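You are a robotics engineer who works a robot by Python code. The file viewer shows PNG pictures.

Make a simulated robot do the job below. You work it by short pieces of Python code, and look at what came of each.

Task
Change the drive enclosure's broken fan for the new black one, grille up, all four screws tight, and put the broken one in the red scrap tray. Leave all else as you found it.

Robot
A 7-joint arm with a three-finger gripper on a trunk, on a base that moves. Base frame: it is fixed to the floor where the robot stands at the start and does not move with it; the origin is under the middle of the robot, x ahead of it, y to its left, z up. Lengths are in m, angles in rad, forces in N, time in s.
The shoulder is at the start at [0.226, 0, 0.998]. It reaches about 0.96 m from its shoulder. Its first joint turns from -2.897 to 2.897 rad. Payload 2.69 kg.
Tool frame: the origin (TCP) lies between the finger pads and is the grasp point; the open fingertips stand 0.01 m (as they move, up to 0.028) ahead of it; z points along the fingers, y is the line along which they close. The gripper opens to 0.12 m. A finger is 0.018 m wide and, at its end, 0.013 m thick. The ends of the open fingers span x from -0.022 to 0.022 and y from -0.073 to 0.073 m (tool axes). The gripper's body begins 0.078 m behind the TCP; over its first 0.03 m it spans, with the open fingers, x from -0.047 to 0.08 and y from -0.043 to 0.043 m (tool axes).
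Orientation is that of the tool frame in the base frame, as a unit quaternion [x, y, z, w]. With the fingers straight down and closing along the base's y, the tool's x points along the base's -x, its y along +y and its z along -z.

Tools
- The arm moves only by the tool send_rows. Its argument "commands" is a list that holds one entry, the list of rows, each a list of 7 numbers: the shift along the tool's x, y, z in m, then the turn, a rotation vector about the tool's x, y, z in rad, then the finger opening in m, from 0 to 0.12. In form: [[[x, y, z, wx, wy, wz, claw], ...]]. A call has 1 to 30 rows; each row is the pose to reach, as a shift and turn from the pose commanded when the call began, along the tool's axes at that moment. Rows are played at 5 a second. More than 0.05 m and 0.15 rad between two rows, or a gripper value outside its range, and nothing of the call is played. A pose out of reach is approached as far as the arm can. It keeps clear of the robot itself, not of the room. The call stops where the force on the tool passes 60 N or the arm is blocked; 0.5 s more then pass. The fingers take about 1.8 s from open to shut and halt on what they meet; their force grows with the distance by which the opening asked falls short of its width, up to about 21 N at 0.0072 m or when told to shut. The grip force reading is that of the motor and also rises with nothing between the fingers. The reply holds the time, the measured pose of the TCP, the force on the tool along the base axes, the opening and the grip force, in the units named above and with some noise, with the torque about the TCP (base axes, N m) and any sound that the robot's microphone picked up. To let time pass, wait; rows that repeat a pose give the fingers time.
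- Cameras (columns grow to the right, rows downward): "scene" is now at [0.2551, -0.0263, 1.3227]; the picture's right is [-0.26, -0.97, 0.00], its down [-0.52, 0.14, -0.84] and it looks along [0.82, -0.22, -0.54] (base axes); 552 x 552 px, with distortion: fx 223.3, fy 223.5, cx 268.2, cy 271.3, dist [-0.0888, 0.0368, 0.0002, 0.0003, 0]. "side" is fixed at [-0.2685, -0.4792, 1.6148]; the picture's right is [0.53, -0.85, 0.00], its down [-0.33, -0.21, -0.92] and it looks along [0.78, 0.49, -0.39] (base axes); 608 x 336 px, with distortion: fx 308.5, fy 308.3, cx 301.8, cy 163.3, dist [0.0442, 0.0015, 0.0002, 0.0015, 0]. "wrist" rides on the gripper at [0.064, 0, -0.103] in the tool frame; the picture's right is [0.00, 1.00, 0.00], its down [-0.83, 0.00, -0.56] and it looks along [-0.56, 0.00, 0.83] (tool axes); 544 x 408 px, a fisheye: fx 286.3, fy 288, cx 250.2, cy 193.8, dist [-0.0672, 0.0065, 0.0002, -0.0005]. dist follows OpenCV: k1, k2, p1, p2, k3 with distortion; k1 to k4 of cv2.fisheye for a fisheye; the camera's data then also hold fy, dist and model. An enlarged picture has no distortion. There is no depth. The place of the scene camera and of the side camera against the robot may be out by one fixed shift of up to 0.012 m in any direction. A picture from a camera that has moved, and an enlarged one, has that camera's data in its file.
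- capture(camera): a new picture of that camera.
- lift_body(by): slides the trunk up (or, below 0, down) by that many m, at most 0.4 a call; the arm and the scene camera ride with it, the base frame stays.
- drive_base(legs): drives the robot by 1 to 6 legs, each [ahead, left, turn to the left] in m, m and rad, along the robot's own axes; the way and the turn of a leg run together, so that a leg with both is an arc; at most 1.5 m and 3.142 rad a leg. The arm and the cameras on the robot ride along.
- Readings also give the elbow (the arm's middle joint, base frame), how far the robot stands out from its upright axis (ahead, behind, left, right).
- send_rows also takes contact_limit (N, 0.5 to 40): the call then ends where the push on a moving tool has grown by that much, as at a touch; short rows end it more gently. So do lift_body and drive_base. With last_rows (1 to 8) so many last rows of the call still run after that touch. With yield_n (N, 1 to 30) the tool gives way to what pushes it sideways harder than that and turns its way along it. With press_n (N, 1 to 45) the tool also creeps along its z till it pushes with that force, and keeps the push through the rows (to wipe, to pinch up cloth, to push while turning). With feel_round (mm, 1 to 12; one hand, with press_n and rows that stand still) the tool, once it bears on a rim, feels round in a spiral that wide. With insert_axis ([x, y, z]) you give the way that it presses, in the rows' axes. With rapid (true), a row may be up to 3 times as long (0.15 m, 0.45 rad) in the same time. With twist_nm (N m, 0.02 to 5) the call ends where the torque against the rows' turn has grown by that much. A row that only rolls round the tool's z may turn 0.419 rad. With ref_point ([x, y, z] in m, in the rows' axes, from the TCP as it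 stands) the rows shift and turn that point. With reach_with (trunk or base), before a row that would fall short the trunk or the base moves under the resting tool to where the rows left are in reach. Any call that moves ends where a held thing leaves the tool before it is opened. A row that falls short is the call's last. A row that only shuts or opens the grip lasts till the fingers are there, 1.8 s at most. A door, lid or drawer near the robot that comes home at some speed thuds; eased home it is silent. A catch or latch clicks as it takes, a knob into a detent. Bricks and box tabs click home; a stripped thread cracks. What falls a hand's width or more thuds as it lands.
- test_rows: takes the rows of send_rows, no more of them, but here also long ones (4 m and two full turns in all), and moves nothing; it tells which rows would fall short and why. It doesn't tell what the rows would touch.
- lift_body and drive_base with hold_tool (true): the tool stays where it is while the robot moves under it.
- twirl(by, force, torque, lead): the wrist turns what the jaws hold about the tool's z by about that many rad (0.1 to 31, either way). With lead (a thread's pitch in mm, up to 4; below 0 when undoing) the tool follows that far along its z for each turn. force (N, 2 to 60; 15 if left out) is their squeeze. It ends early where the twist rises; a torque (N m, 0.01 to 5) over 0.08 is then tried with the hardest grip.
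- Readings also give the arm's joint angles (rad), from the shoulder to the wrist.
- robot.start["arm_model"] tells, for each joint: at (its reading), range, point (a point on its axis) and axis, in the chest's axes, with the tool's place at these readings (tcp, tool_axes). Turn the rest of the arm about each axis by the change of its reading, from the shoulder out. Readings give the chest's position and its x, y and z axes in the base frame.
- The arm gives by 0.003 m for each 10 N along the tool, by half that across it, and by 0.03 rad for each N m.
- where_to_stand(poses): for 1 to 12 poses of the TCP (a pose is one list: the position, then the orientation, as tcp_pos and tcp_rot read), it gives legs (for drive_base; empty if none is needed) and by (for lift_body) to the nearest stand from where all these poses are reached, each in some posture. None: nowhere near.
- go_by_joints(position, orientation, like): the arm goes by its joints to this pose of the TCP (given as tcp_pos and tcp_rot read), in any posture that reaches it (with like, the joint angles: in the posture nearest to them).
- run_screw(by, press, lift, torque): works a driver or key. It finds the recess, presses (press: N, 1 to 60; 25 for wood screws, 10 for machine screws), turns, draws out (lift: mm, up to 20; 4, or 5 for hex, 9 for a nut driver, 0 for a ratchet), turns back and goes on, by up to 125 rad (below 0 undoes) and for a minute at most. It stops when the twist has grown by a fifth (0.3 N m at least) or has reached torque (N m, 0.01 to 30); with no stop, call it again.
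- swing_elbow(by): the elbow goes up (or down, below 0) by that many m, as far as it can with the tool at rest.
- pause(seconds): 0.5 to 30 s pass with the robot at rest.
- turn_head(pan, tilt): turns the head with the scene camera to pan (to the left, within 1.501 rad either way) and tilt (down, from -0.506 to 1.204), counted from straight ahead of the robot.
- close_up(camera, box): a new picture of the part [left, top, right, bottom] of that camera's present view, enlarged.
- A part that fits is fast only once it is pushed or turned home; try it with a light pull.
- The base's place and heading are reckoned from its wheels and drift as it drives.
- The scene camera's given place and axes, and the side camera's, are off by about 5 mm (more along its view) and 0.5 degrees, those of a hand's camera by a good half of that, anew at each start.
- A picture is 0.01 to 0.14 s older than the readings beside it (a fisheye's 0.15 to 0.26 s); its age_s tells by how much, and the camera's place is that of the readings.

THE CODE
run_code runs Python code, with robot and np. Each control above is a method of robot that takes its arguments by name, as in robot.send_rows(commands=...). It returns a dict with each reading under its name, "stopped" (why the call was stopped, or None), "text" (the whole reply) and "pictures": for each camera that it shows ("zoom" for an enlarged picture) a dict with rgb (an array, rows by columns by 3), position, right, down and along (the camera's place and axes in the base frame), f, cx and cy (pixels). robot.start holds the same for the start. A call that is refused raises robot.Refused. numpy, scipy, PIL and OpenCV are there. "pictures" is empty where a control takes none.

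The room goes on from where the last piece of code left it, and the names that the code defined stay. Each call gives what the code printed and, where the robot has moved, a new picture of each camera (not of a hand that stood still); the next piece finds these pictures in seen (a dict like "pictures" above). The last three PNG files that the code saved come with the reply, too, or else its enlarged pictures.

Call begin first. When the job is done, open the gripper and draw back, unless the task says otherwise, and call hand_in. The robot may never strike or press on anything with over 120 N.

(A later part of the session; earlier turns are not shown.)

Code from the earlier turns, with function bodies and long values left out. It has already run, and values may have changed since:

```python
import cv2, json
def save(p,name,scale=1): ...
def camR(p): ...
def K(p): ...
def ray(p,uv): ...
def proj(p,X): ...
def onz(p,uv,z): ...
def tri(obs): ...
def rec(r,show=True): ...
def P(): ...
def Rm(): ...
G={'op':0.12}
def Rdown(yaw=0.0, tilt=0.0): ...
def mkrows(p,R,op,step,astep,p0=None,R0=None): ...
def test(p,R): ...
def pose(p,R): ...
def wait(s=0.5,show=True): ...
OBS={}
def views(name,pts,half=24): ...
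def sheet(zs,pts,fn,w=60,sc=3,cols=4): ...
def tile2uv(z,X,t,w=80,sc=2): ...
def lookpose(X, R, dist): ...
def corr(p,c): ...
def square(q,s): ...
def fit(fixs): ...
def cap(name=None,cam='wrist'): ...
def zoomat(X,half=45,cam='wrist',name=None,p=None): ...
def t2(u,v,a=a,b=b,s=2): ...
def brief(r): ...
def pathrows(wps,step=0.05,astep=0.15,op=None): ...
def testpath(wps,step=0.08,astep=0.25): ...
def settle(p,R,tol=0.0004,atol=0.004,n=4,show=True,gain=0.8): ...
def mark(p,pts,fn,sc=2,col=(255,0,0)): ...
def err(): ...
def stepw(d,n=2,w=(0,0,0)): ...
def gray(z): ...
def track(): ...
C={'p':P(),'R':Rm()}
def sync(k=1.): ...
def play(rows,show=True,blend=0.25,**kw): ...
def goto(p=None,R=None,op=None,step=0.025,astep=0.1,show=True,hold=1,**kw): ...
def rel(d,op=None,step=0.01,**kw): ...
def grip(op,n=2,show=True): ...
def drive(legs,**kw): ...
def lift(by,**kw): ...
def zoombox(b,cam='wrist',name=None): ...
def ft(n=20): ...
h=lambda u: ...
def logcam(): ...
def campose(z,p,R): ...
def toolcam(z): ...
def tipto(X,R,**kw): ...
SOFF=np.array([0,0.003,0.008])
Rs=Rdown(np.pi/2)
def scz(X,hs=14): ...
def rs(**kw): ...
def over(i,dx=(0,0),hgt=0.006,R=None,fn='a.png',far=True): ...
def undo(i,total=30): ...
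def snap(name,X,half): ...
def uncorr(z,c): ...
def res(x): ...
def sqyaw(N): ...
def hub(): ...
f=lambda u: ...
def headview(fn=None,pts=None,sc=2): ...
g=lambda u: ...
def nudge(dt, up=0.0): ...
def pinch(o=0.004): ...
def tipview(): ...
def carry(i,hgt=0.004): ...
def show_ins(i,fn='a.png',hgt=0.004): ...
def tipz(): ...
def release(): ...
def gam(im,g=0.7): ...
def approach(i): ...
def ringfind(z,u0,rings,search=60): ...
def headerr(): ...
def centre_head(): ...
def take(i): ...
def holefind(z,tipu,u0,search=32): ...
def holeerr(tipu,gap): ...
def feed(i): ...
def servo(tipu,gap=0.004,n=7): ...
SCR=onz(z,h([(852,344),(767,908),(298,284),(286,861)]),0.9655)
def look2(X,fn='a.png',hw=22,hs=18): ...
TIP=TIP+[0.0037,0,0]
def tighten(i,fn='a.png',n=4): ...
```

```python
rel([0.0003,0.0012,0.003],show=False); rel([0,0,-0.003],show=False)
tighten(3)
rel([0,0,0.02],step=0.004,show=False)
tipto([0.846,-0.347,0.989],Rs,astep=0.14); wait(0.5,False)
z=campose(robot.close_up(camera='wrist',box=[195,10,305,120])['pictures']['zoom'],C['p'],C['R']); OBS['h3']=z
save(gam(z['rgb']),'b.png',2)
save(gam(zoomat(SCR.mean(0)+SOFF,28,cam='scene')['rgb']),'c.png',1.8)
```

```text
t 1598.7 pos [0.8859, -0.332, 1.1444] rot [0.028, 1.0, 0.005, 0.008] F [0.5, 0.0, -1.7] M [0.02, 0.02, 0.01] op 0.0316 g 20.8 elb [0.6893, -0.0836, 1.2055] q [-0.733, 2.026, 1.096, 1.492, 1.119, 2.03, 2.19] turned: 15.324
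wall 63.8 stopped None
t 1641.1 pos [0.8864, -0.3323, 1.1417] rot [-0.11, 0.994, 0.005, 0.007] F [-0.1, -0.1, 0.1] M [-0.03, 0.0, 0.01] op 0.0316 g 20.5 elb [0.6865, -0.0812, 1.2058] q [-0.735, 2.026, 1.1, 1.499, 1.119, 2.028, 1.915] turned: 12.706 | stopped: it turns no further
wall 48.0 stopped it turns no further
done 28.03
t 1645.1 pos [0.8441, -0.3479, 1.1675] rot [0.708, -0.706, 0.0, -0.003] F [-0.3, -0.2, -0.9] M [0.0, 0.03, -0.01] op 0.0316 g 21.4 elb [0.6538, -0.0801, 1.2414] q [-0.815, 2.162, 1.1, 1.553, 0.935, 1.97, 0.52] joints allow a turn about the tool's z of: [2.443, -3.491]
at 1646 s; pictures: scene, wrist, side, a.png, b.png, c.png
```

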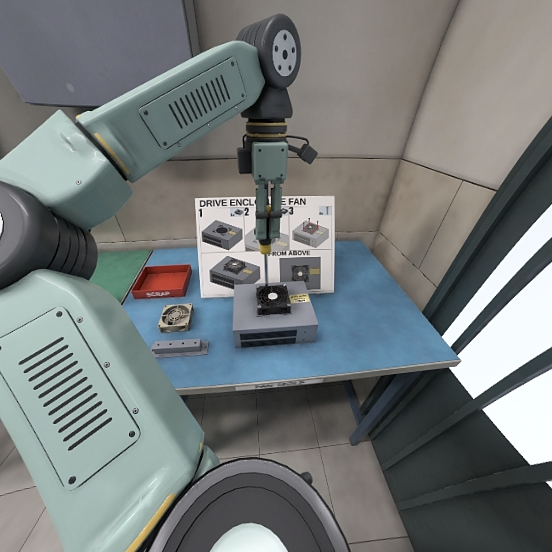

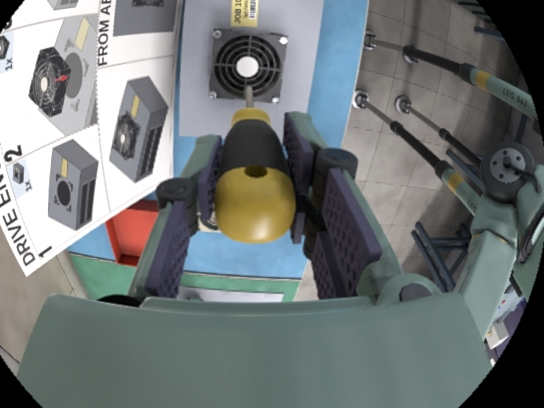

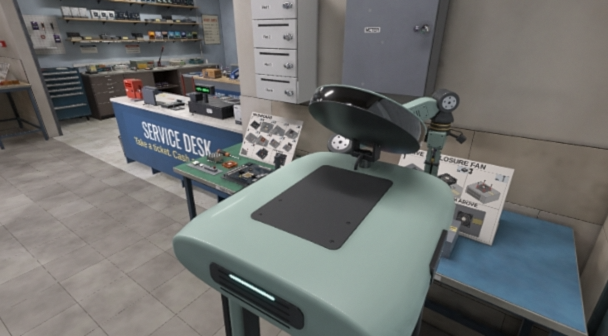

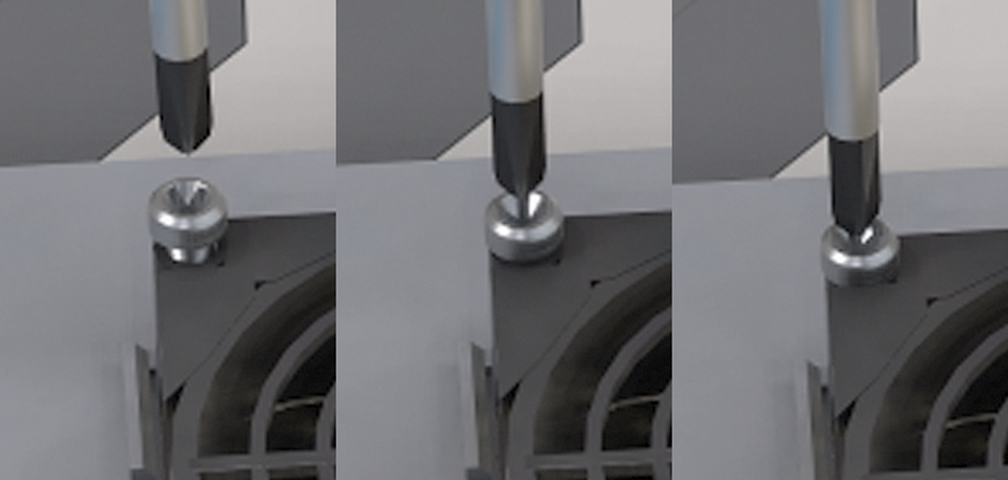

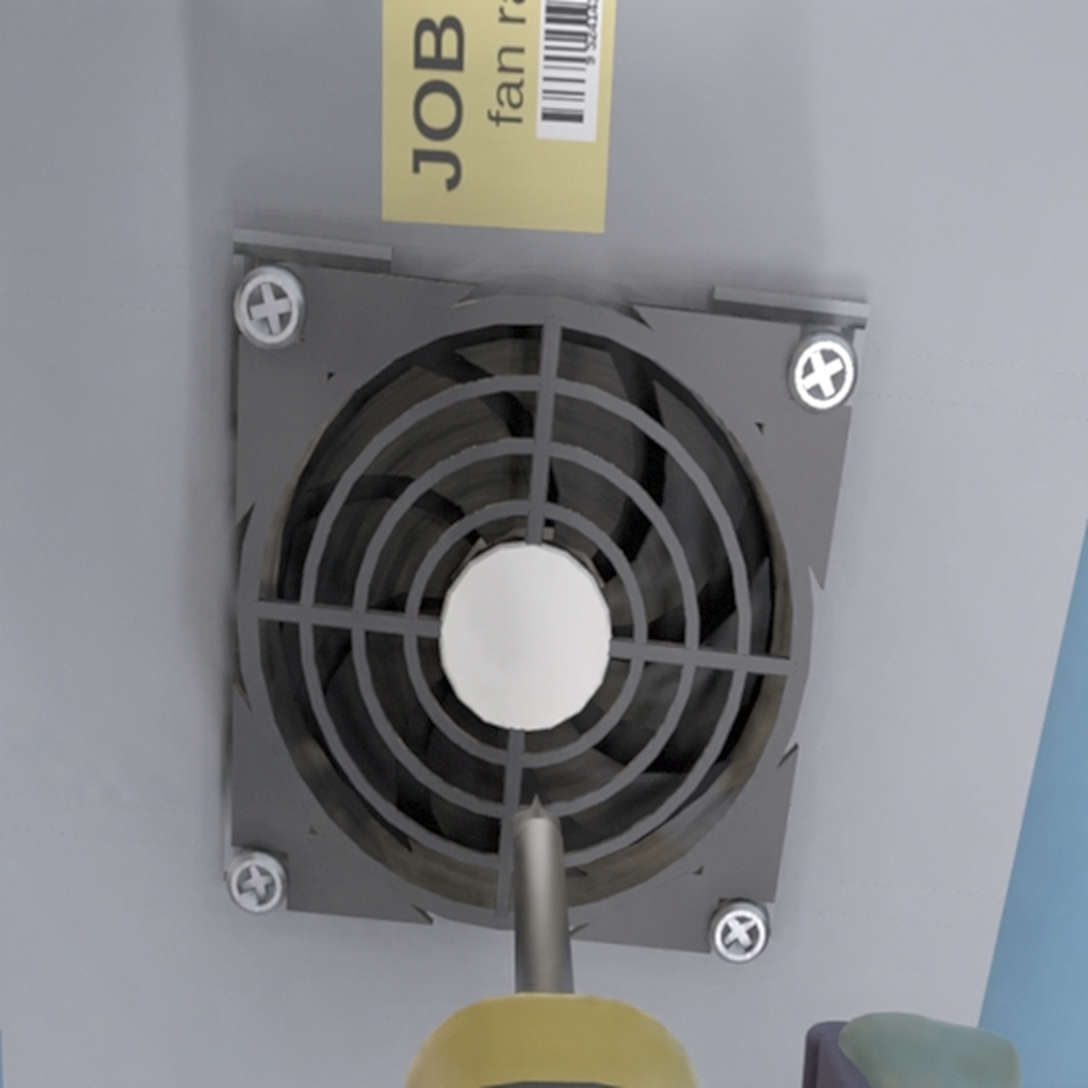

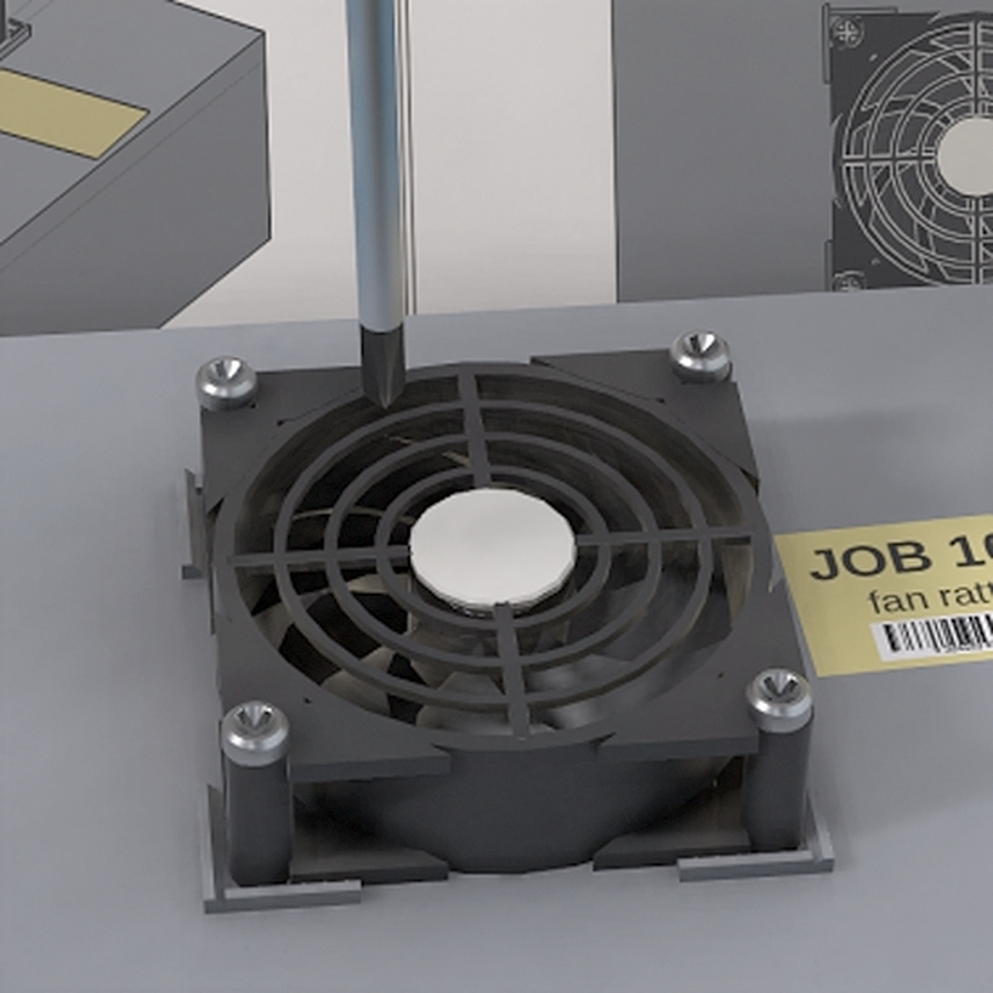

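```python
z=OBS['h3']; SCR=onz(z,h([(823,374),(741,932),(269,308),(256,882)]),0.9626); print(SCR)
TIP=onz(toolcam(z),h((537,820)),0.179); print(TIP)
zw,zs=over(1,dx=(-0.0005,0.0005))
```

```text
[[ 0.8104 -0.397   0.9626]
 [ 0.8165 -0.3269  0.9626]
 [ 0.881  -0.4033  0.9626]
 [ 0.8872 -0.3332  0.9626]]
[ 0.0023 -0.0018  0.179 ]
t 1647.4 pos [0.8121, -0.3255, 1.1474] rot [-0.707, 0.707, 0.001, 0.003] F [-0.1, -0.4, -1.2] M [0.04, 0.02, -0.01] op 0.0316 g 20.8 elb [0.6359, -0.049, 1.2335] q [-0.934, 2.117, 1.031, 1.712, 0.909, 1.944, 0.478] joints allow a turn about the tool's z of: [2.443, -3.491]
at 1648 s; pictures: scene, wrist, side, a.png
```

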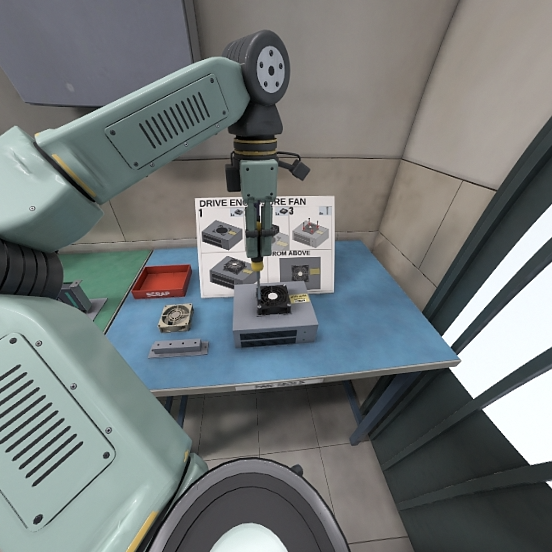

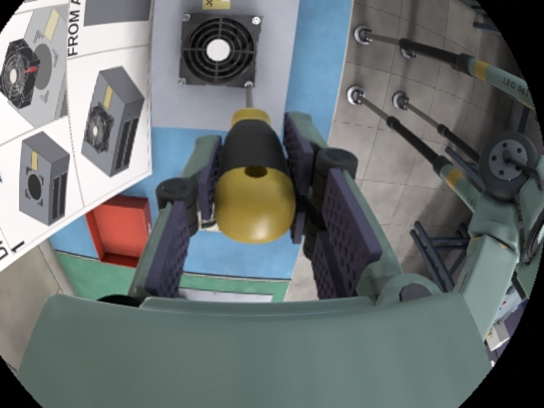

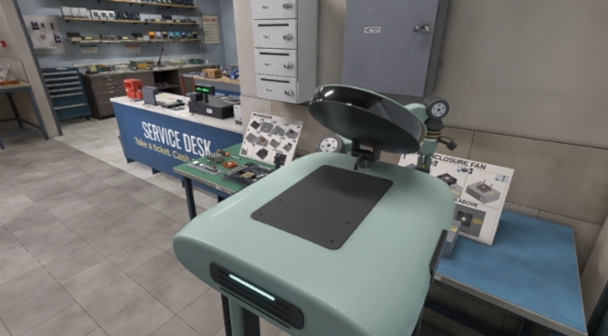

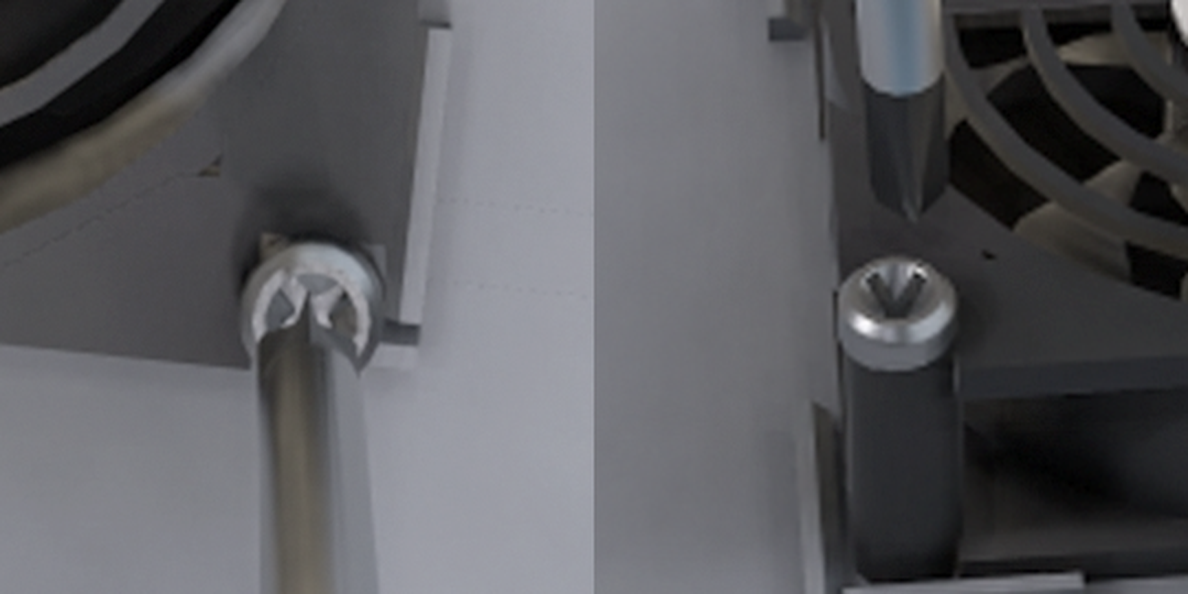

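```python
def crosses(name):
    tipnow=C['p']+C['R']@TIP
    if tipnow[2]<0.975: rel([0,0,0.98-tipnow[2]],step=0.004,show=False)
    tipto([0.846,-0.347,0.989],Rs,astep=0.14,show=False); wait(0.5,False)
    z=campose(robot.close_up(camera='wrist',box=[205,22,295,112])['pictures']['zoom'],C['p'],C['R']); OBS[name]=z; return z
def crosssheet(names,fn):
    zs=[OBS[n] for n in names for i in range(4)]
    sheet(zs,list(SCR)*len(names),fn,w=32,sc=4)
rel([0,0.001,0.003],show=False); rel([0,0,-0.003],show=False)
r=rs(by=3,press=15,lift=4,torque=0.45); print(r['text'].split('head pan')[1])
crosses('x1'); crosssheet(['h3','x1'],'a.png')
```

```text
t 1679.9 pos [0.8143, -0.3263, 1.1383] rot [-0.424, 0.906, 0.012, 0.003] F [-1.2, -0.3, -0.2] M [0.01, 0.11, 0.0] op 0.0316 g 20.4 elb [0.6657, -0.0531, 1.2033] q [-0.857, 2.018, 0.991, 1.724, 0.991, 2.028, 1.103] turned: 1.239 | stopped: the twist has grown
wall 33.8 stopped the twist has grown
, tilt: [-0.15, 0.649]
turned: 1.239
stopped: the twist has grown
at 1684 s; pictures: scene, wrist, side, a.png
```

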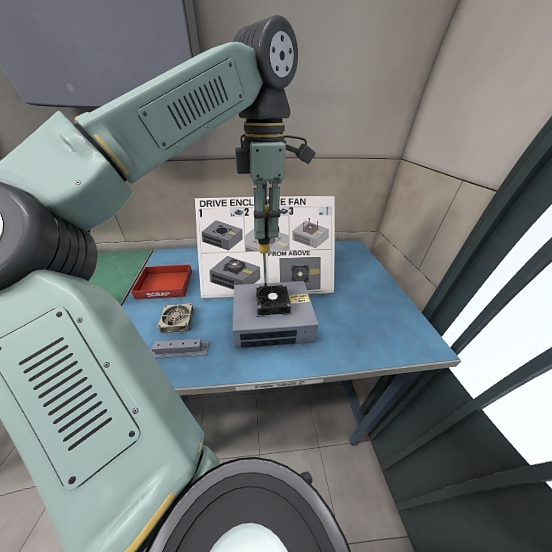

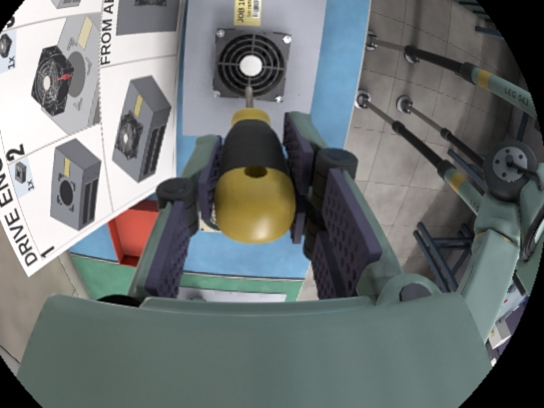

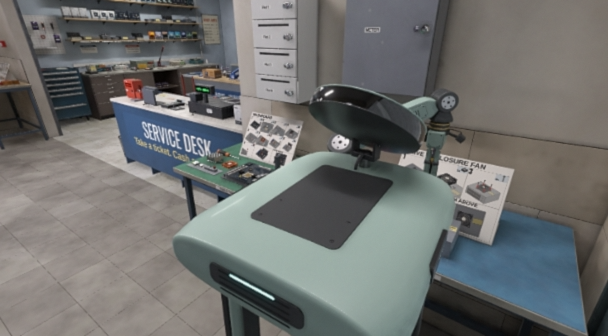

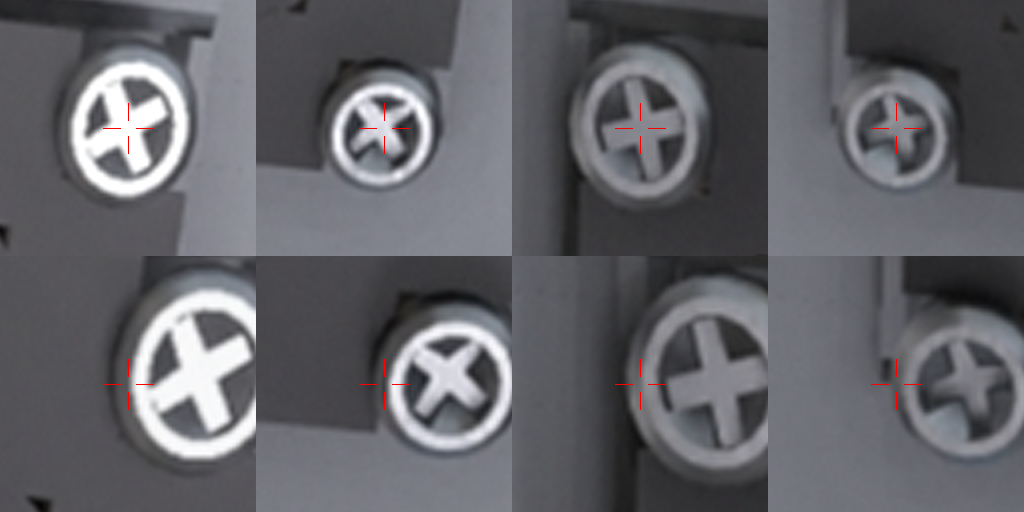

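```python
def rect(z,X,half=0.008,n=240):
    s=np.linspace(-half,half,n); A,B=np.meshgrid(s,s)
    pts=np.stack([X[0]-B,X[1]-A,np.full_like(A,X[2])],-1).reshape(-1,3)   # up = +x, right = -y (seen from above)
    u=proj(z,pts).reshape(n,n,2).astype(np.float32)
    return cv2.remap(z['rgb'],u[...,0],u[...,1],cv2.INTER_CUBIC)
def headtile(z,X):
    im=rect(z,X); k=240/16.
    u=ringfind({'rgb':im},(119.5,119.5),[(3.6*k,3.6*k,0,2*np.pi),(2.9*k,2.9*k,0,2*np.pi)],search=62)
    Xc=X+np.array([-(u[1]-119.5),-(u[0]-119.5),0])/k/1000
    return rect(z,Xc,0.0055,220),Xc
def crosssheet(names,fn):
    save(np.vstack([np.hstack([gam(headtile(OBS[n],SCR[i])[0],0.9) for i in range(4)]) for n in names]),fn,1.3)
crosssheet(['h3','x1'],'b.png')
Xc=np.array([headtile(OBS['x1'],SCR[i])[1] for i in range(4)]); print(Xc-SCR); SCR=Xc
zw,zs=over(3,dx=(0,0.0008))
```

```text
[[-0.0038 -0.0004  0.    ]
 [-0.0039  0.0001  0.    ]
 [-0.0037 -0.0001  0.    ]
 [-0.0039  0.0003  0.    ]]
t 1685.7 pos [0.8807, -0.3299, 1.1462] rot [-0.706, 0.708, -0.002, 0.003] F [-0.2, -0.1, -0.6] M [0.0, 0.0, 0.01] op 0.0316 g 21.3 elb [0.6657, -0.0808, 1.2324] q [-0.792, 2.117, 1.164, 1.494, 1.016, 1.955, 0.616] joints allow a turn about the tool's z of: [2.269, -3.665]
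at 1686 s; pictures: scene, wrist, side, b.png, a.png
```

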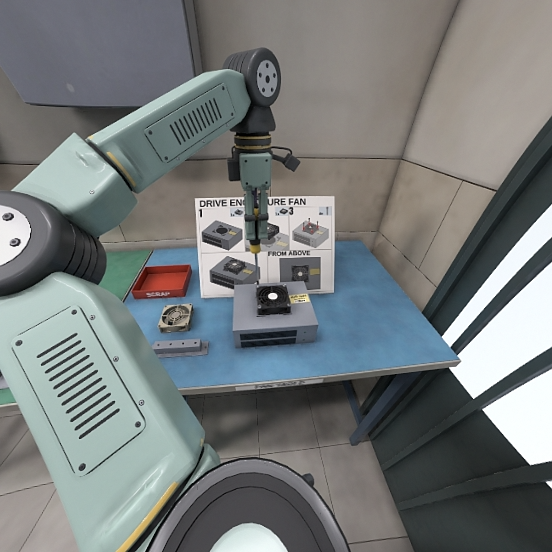

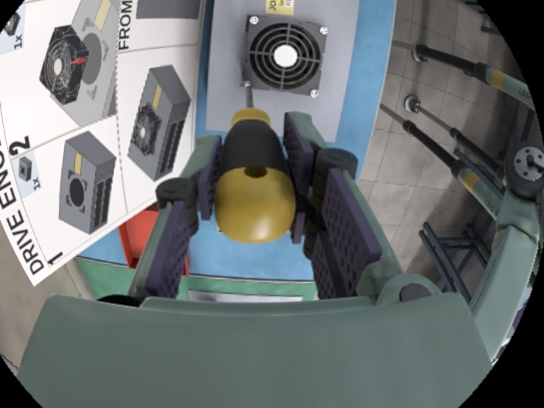

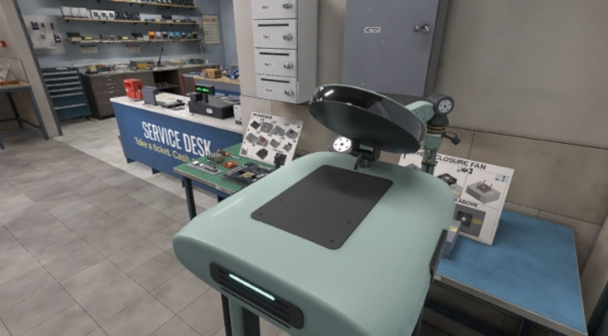

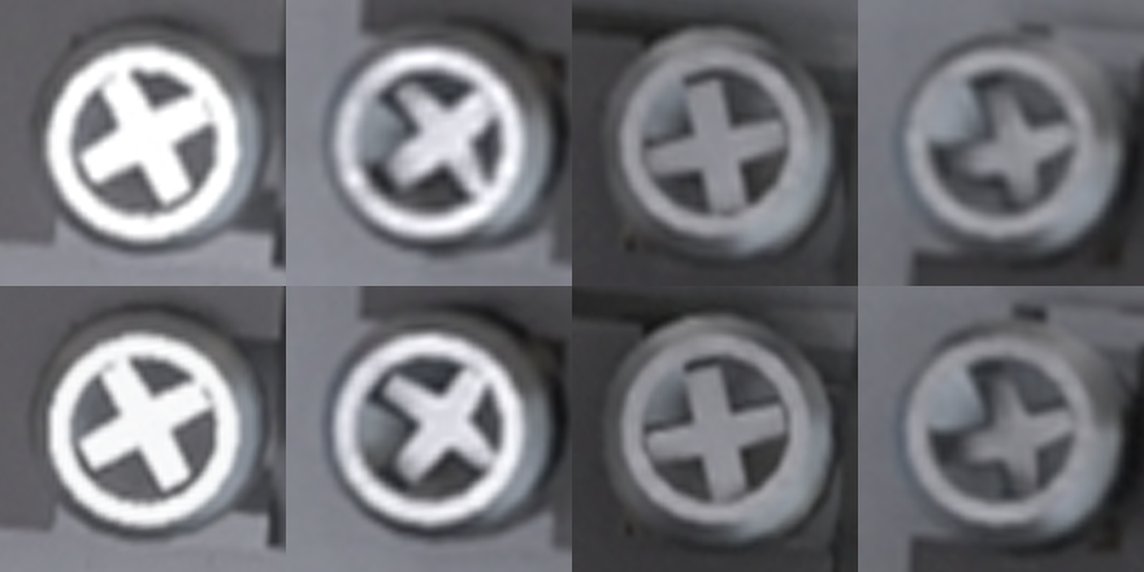

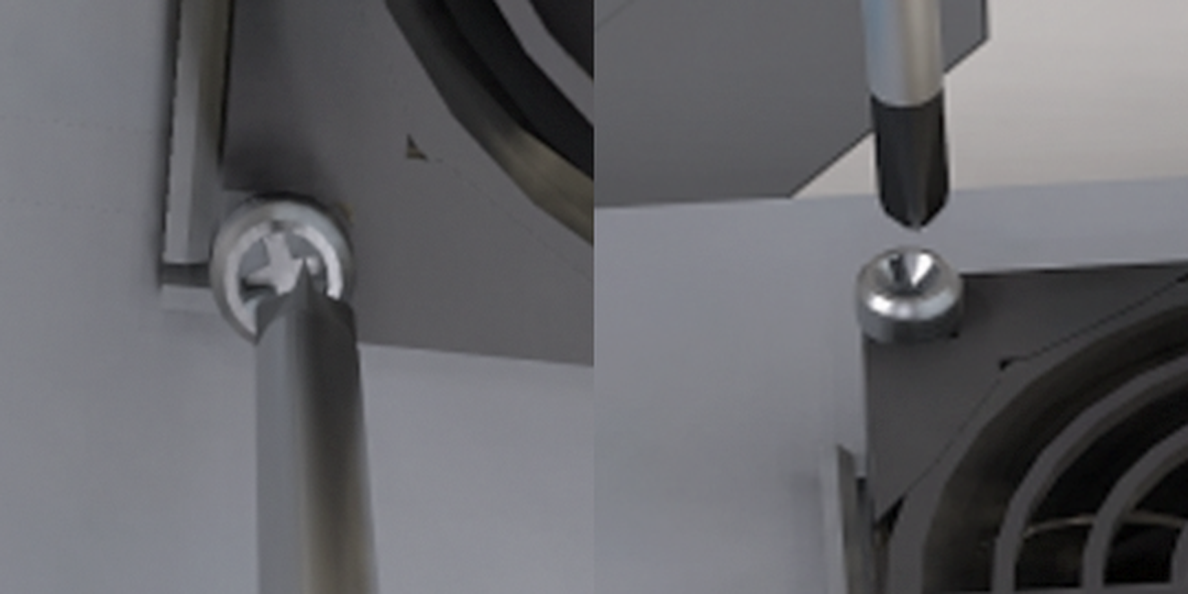

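```python
rel([0.0014,0.0007,0.003],show=False); rel([0,0,-0.003],show=False)
r=rs(by=4,press=15,lift=4,torque=0.45)
z=crosses('x2'); SCR=np.array([headtile(z,SCR[i])[1] for i in range(4)]); crosssheet(['x1','x2'],'b.png')
zw,zs=over(2,dx=(0.0005,0.001))
```

```text
t 1717.9 pos [0.8866, -0.3325, 1.1361] rot [-0.305, 0.952, 0.01, 0.005] F [-0.2, 0.5, -0.6] M [0.05, 0.04, -0.01] op 0.0316 g 20.7 elb [0.6896, -0.0861, 1.202] q [-0.728, 2.025, 1.108, 1.496, 1.119, 2.033, 1.511] turned: 1.03 | stopped: the twist has grown
wall 40.5 stopped the twist has grown
t 1724.0 pos [0.8767, -0.4004, 1.1479] rot [-0.707, 0.707, -0.001, 0.002] F [-0.2, -0.3, -1.1] M [0.0, -0.03, 0.0] op 0.0316 g 21.0 elb [0.6942, -0.1249, 1.2368] q [-0.627, 2.15, 1.218, 1.445, 1.0, 1.932, 0.508] joints allow a turn about the tool's z of: [2.443, -3.491]
at 1725 s; pictures: scene, wrist, side, b.png, a.png
```

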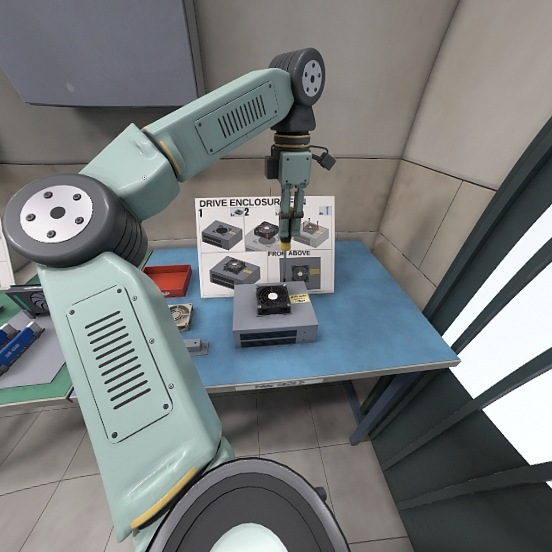

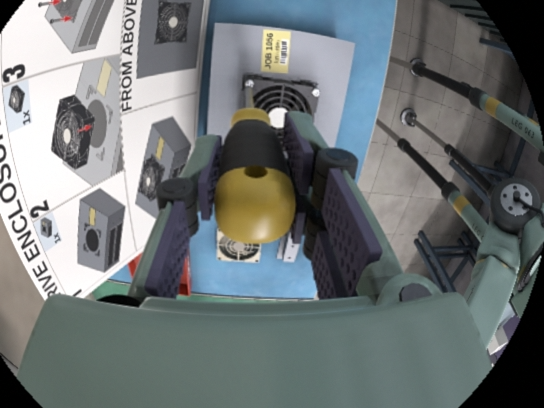

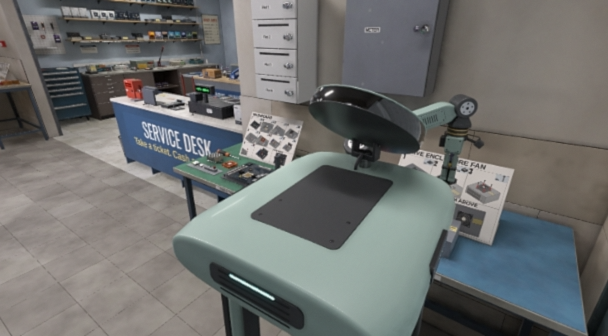

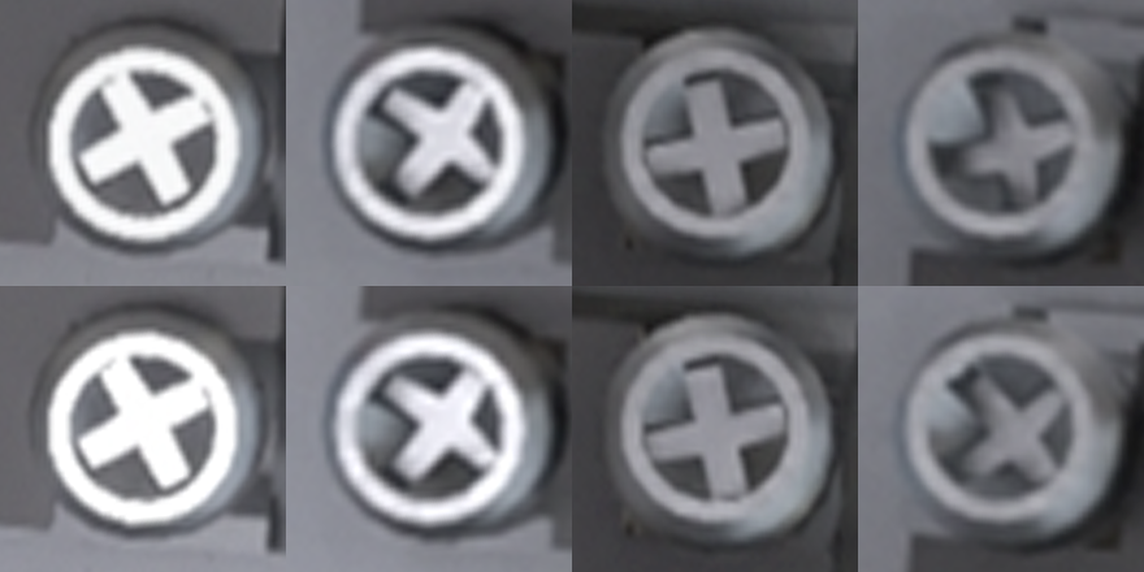

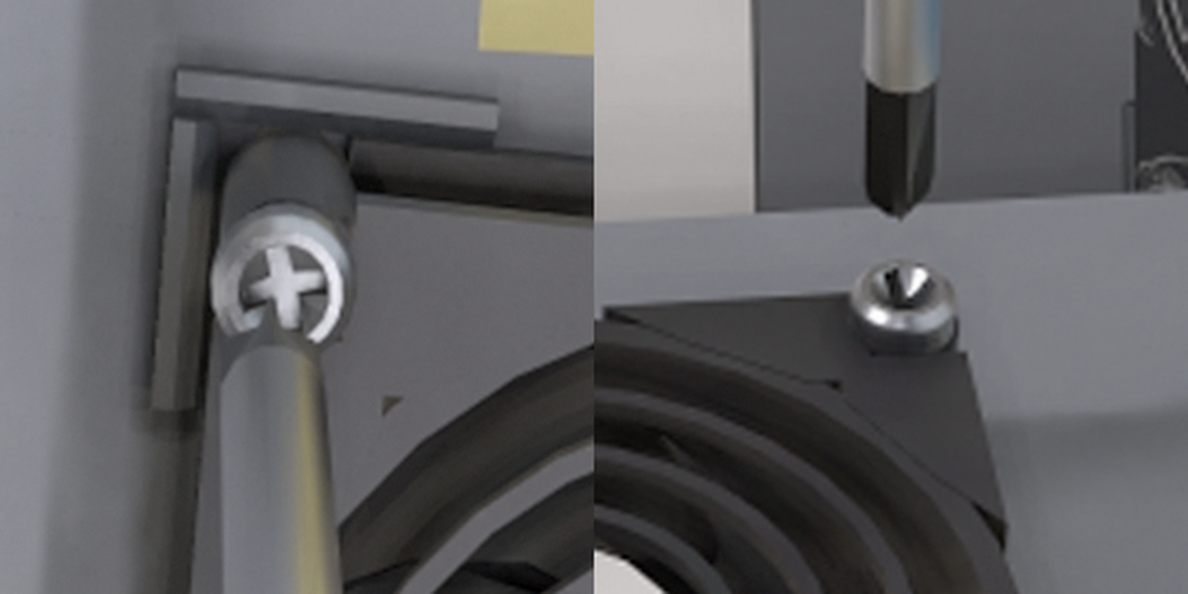

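```python
print(P(), C, G, SCR, TIP)
```

```text
[ 0.8768 -0.4003  1.1477] {'p': array([ 0.8776, -0.3997,  1.1477]), 'R': array([[ 0.    , -1.    ,  0.0011],
       [-1.    ,  0.    ,  0.0004],
       [-0.0004, -0.0011, -1.    ]])} {'op': 0.0} [[ 0.8089 -0.3966  0.9626]
 [ 0.8151 -0.3262  0.9626]
 [ 0.8792 -0.4027  0.9626]
 [ 0.8854 -0.3325  0.9626]] [ 0.0023 -0.0018  0.179 ]
at 1725 s; pictures: none, as the robot has not moved
```

```python
rel([-0.0006,-0.0004,0.003],show=False);rel([0,0,-0.003],show=False)
look2(SCR[2],'a.png')
```

```text
at 1726 s; pictures: scene, wrist, side, a.png
```

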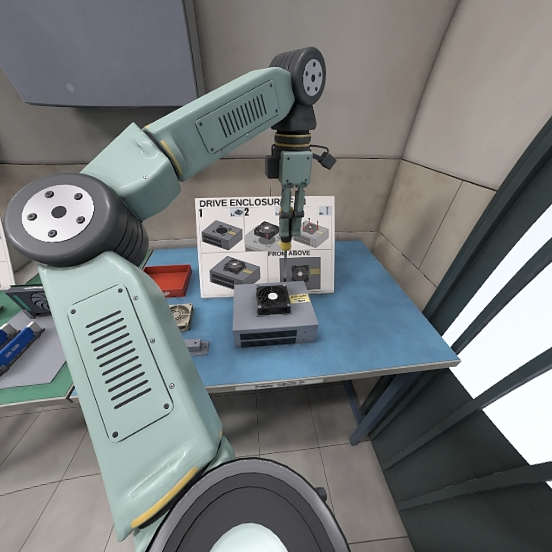

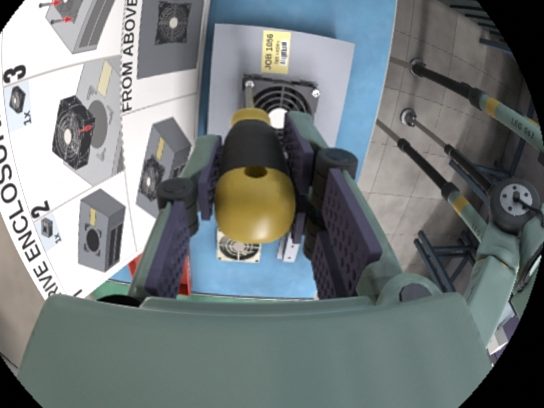

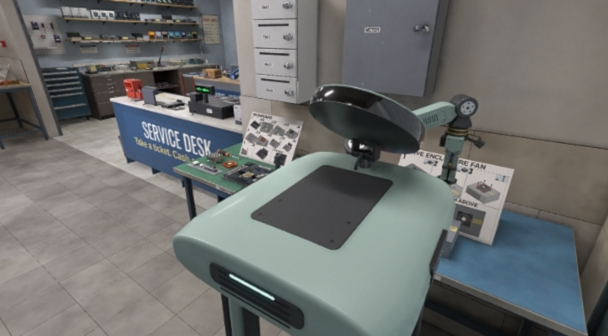

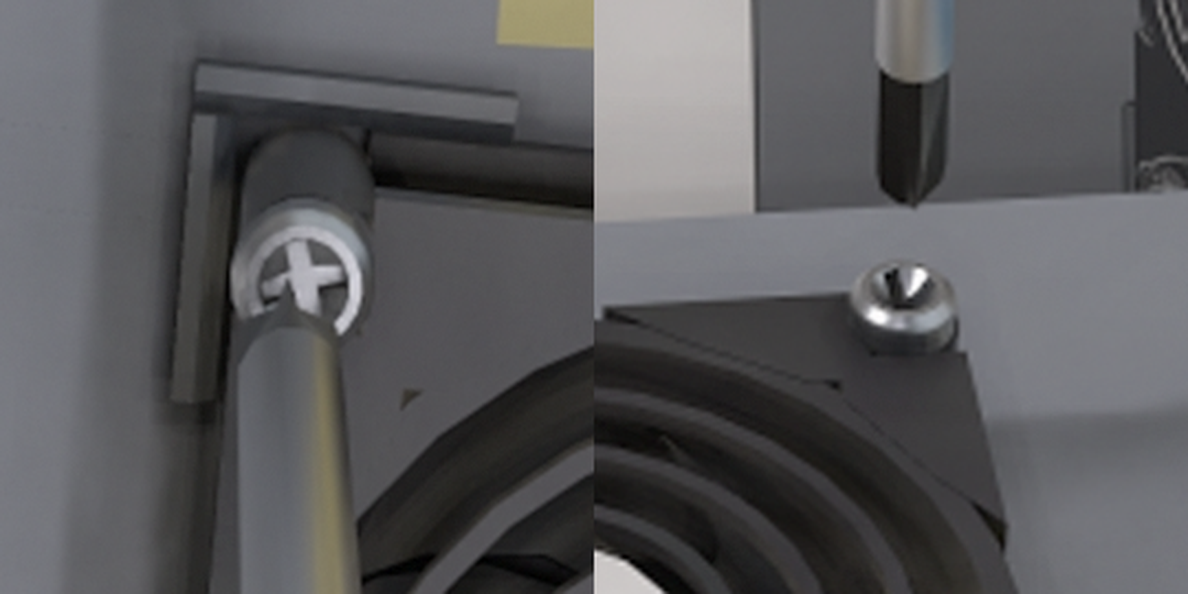

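```python
r=rs(by=4,press=15,lift=4,torque=0.45)
print(r['text'])
```

```text
t 1756.0 pos [0.8789, -0.4041, 1.1378] rot [-0.341, 0.94, 0.008, 0.01] F [-1.0, 0.0, 2.1] M [0.08, 0.03, 0.02] op 0.0321 g 20.6 elb [0.7162, -0.1311, 1.2028] q [-0.56, 2.025, 1.121, 1.471, 1.138, 2.033, 1.302] turned: 0.995 | stopped: the twist has grown
wall 40.4 stopped the twist has grown
time: 1756.0
tcp_pos: [0.8789, -0.4041, 1.1378]
tcp_rot: [-0.341, 0.94, 0.008, 0.01]
force: [-1.0, 0.0, 2.1]
moment: [0.08, 0.03, 0.02]
opening: 0.0321
grasp_force: 20.6
joint angles: [-0.56, 2.025, 1.121, 1.471, 1.138, 2.033, 1.302]
elbow: [0.7162, -0.1311, 1.2028]
trunk travel left (down, up): [-0.608, 0.005]
robot x, y, heading: [0.1999, -0.2569, -0.032]
stands out: [0.727, 0.306, 0.306, 0.306]
chest position: [0.3275, -0.2605, 1.0313]
chest axes: [[0.9995, -0.031, 0.0003], [0.031, 0.9995, -0.0001], [-0.0003, 0.0001, 1.0]]
head pan, tilt: [-0.15, 0.649]
turned: 0.995
stopped: the twist has grown
at 1756 s; pictures: scene, wrist, side
```

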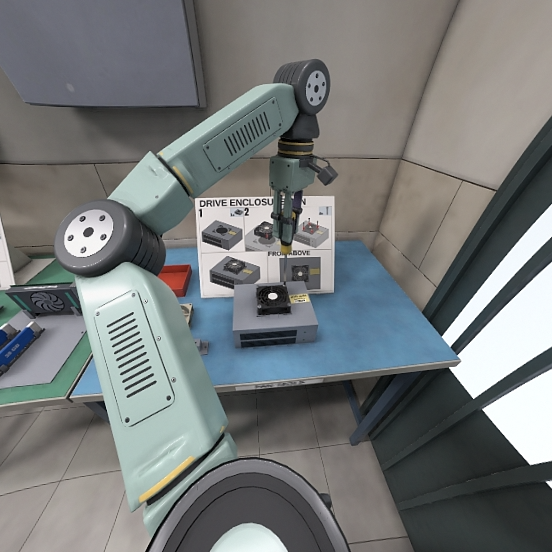

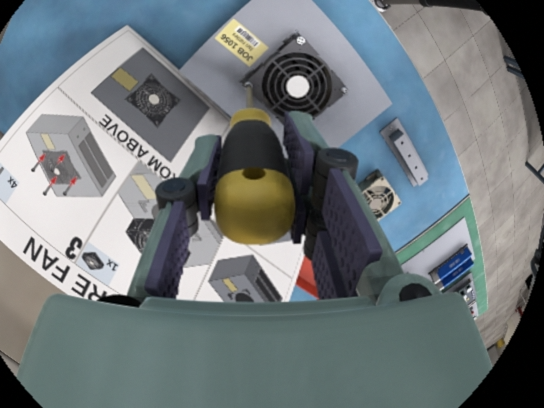

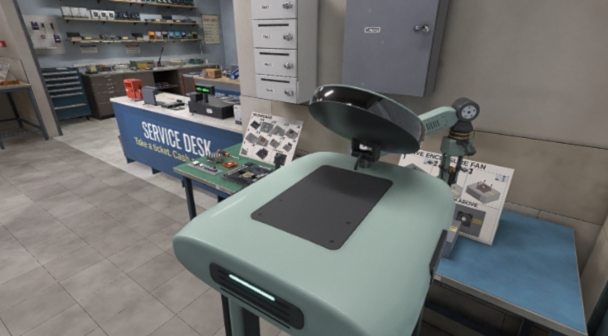

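```python
print([k for k in OBS if k.startswith('x')])
z=crosses('x3'); SCR=np.array([headtile(z,SCR[i])[1] for i in range(4)]); print(SCR)
crosssheet([k for k in OBS if k.startswith('x')][-3:],'b.png')
```

```text
['x1', 'x2']
[[ 0.8074 -0.398   0.9626]
 [ 0.8138 -0.3273  0.9626]
 [ 0.8782 -0.4043  0.9626]
 [ 0.8845 -0.3338  0.9626]]
at 1760 s; pictures: scene, wrist, side, b.png
```

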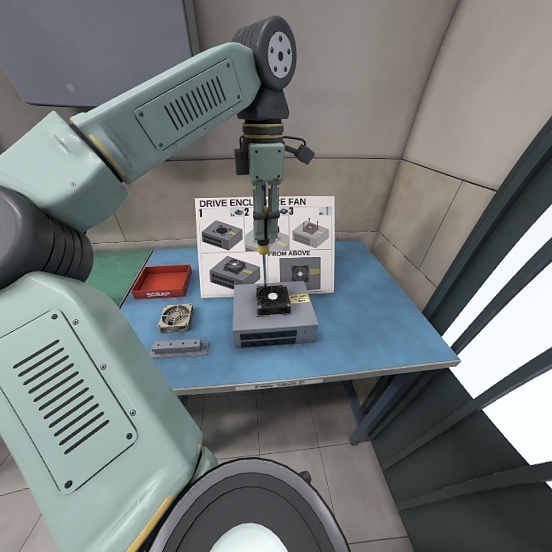

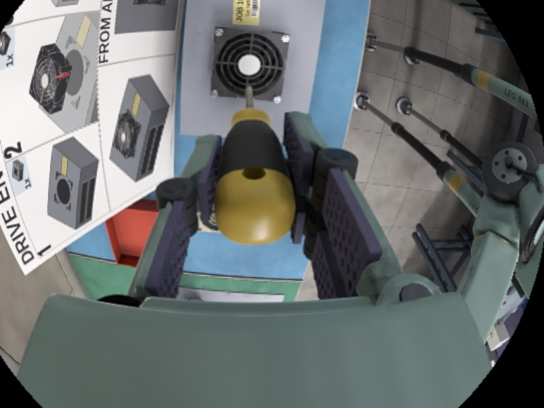

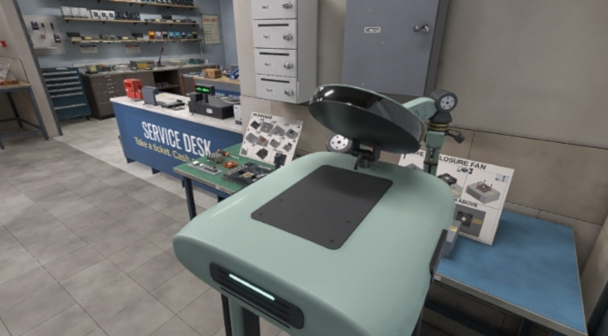

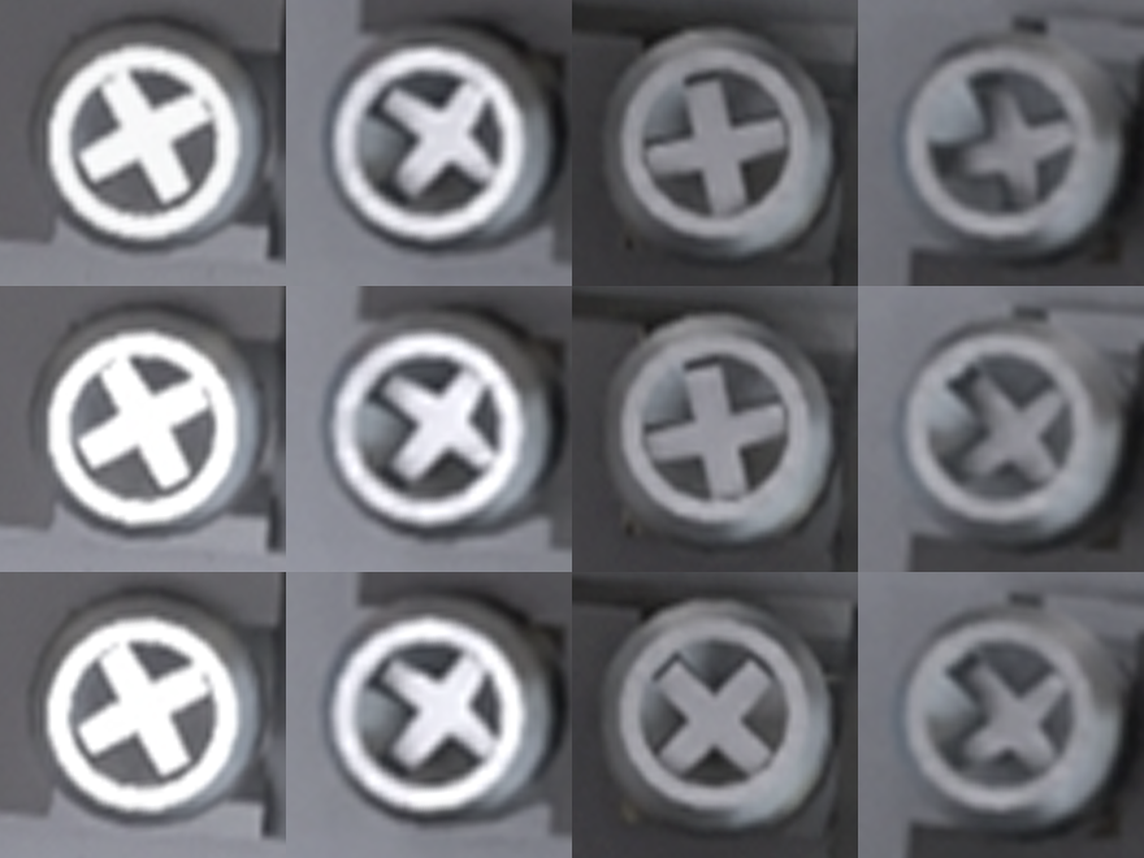

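```python
over(0,dx=(0,0.001))
```

```text
t 1762.0 pos [0.8042, -0.3963, 1.1462] rot [0.708, -0.706, 0.003, -0.001] F [0.9, -0.1, -1.2] M [-0.05, -0.02, 0.0] op 0.0321 g 21.3 elb [0.6656, -0.0907, 1.2438] q [-0.764, 2.154, 1.075, 1.689, 0.895, 1.902, 0.344] joints allow a turn about the tool's z of: [2.618, -3.316]
at 1763 s; pictures: scene, wrist, side, a.png
```

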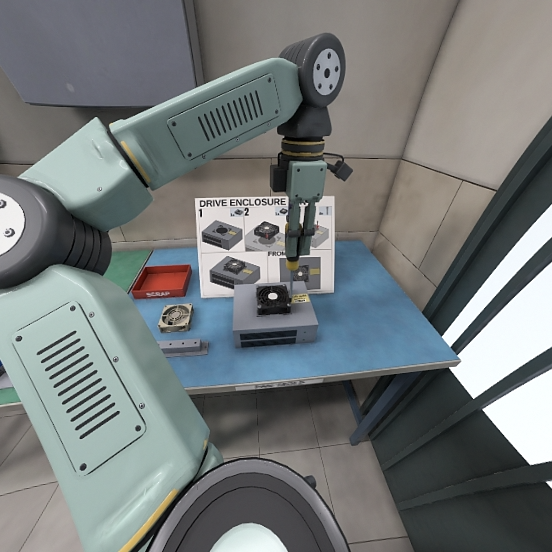

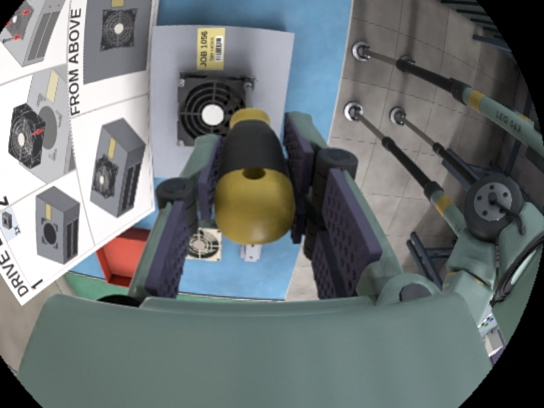

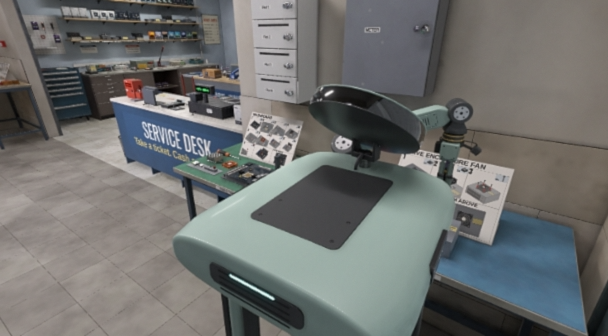

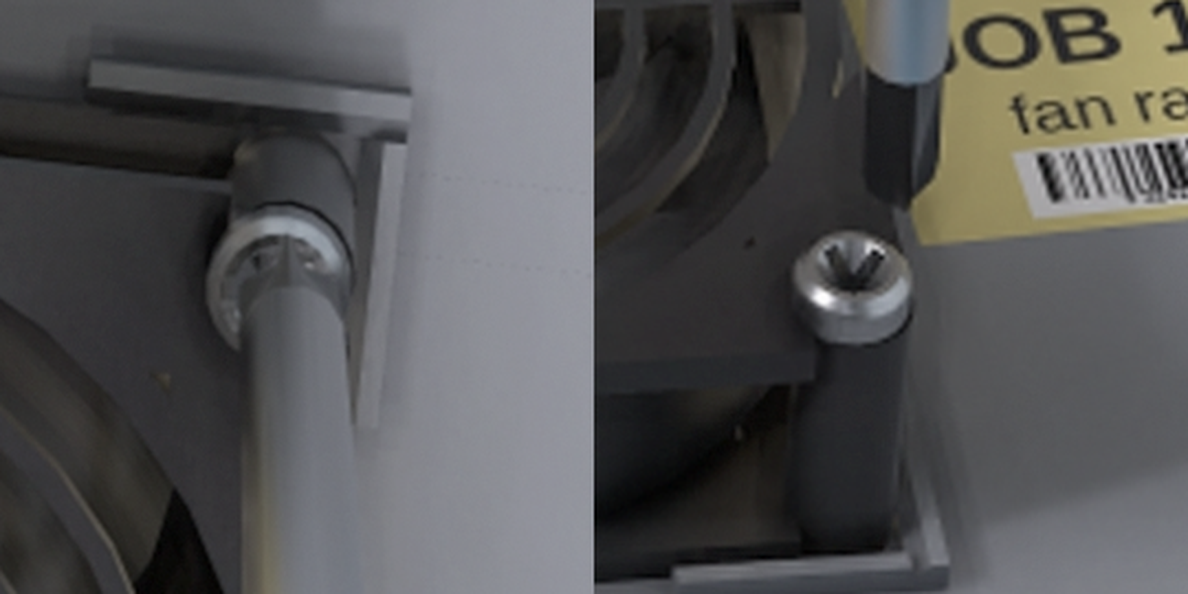

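```python
rel([0.0003,0.0033,0.003],show=False);rel([0,0,-0.003],show=False)
look2(SCR[0],'a.png'); print(P())
```

```text
[ 0.8057 -0.3917  1.1466]
at 1764 s; pictures: scene, wrist, side, a.png
```

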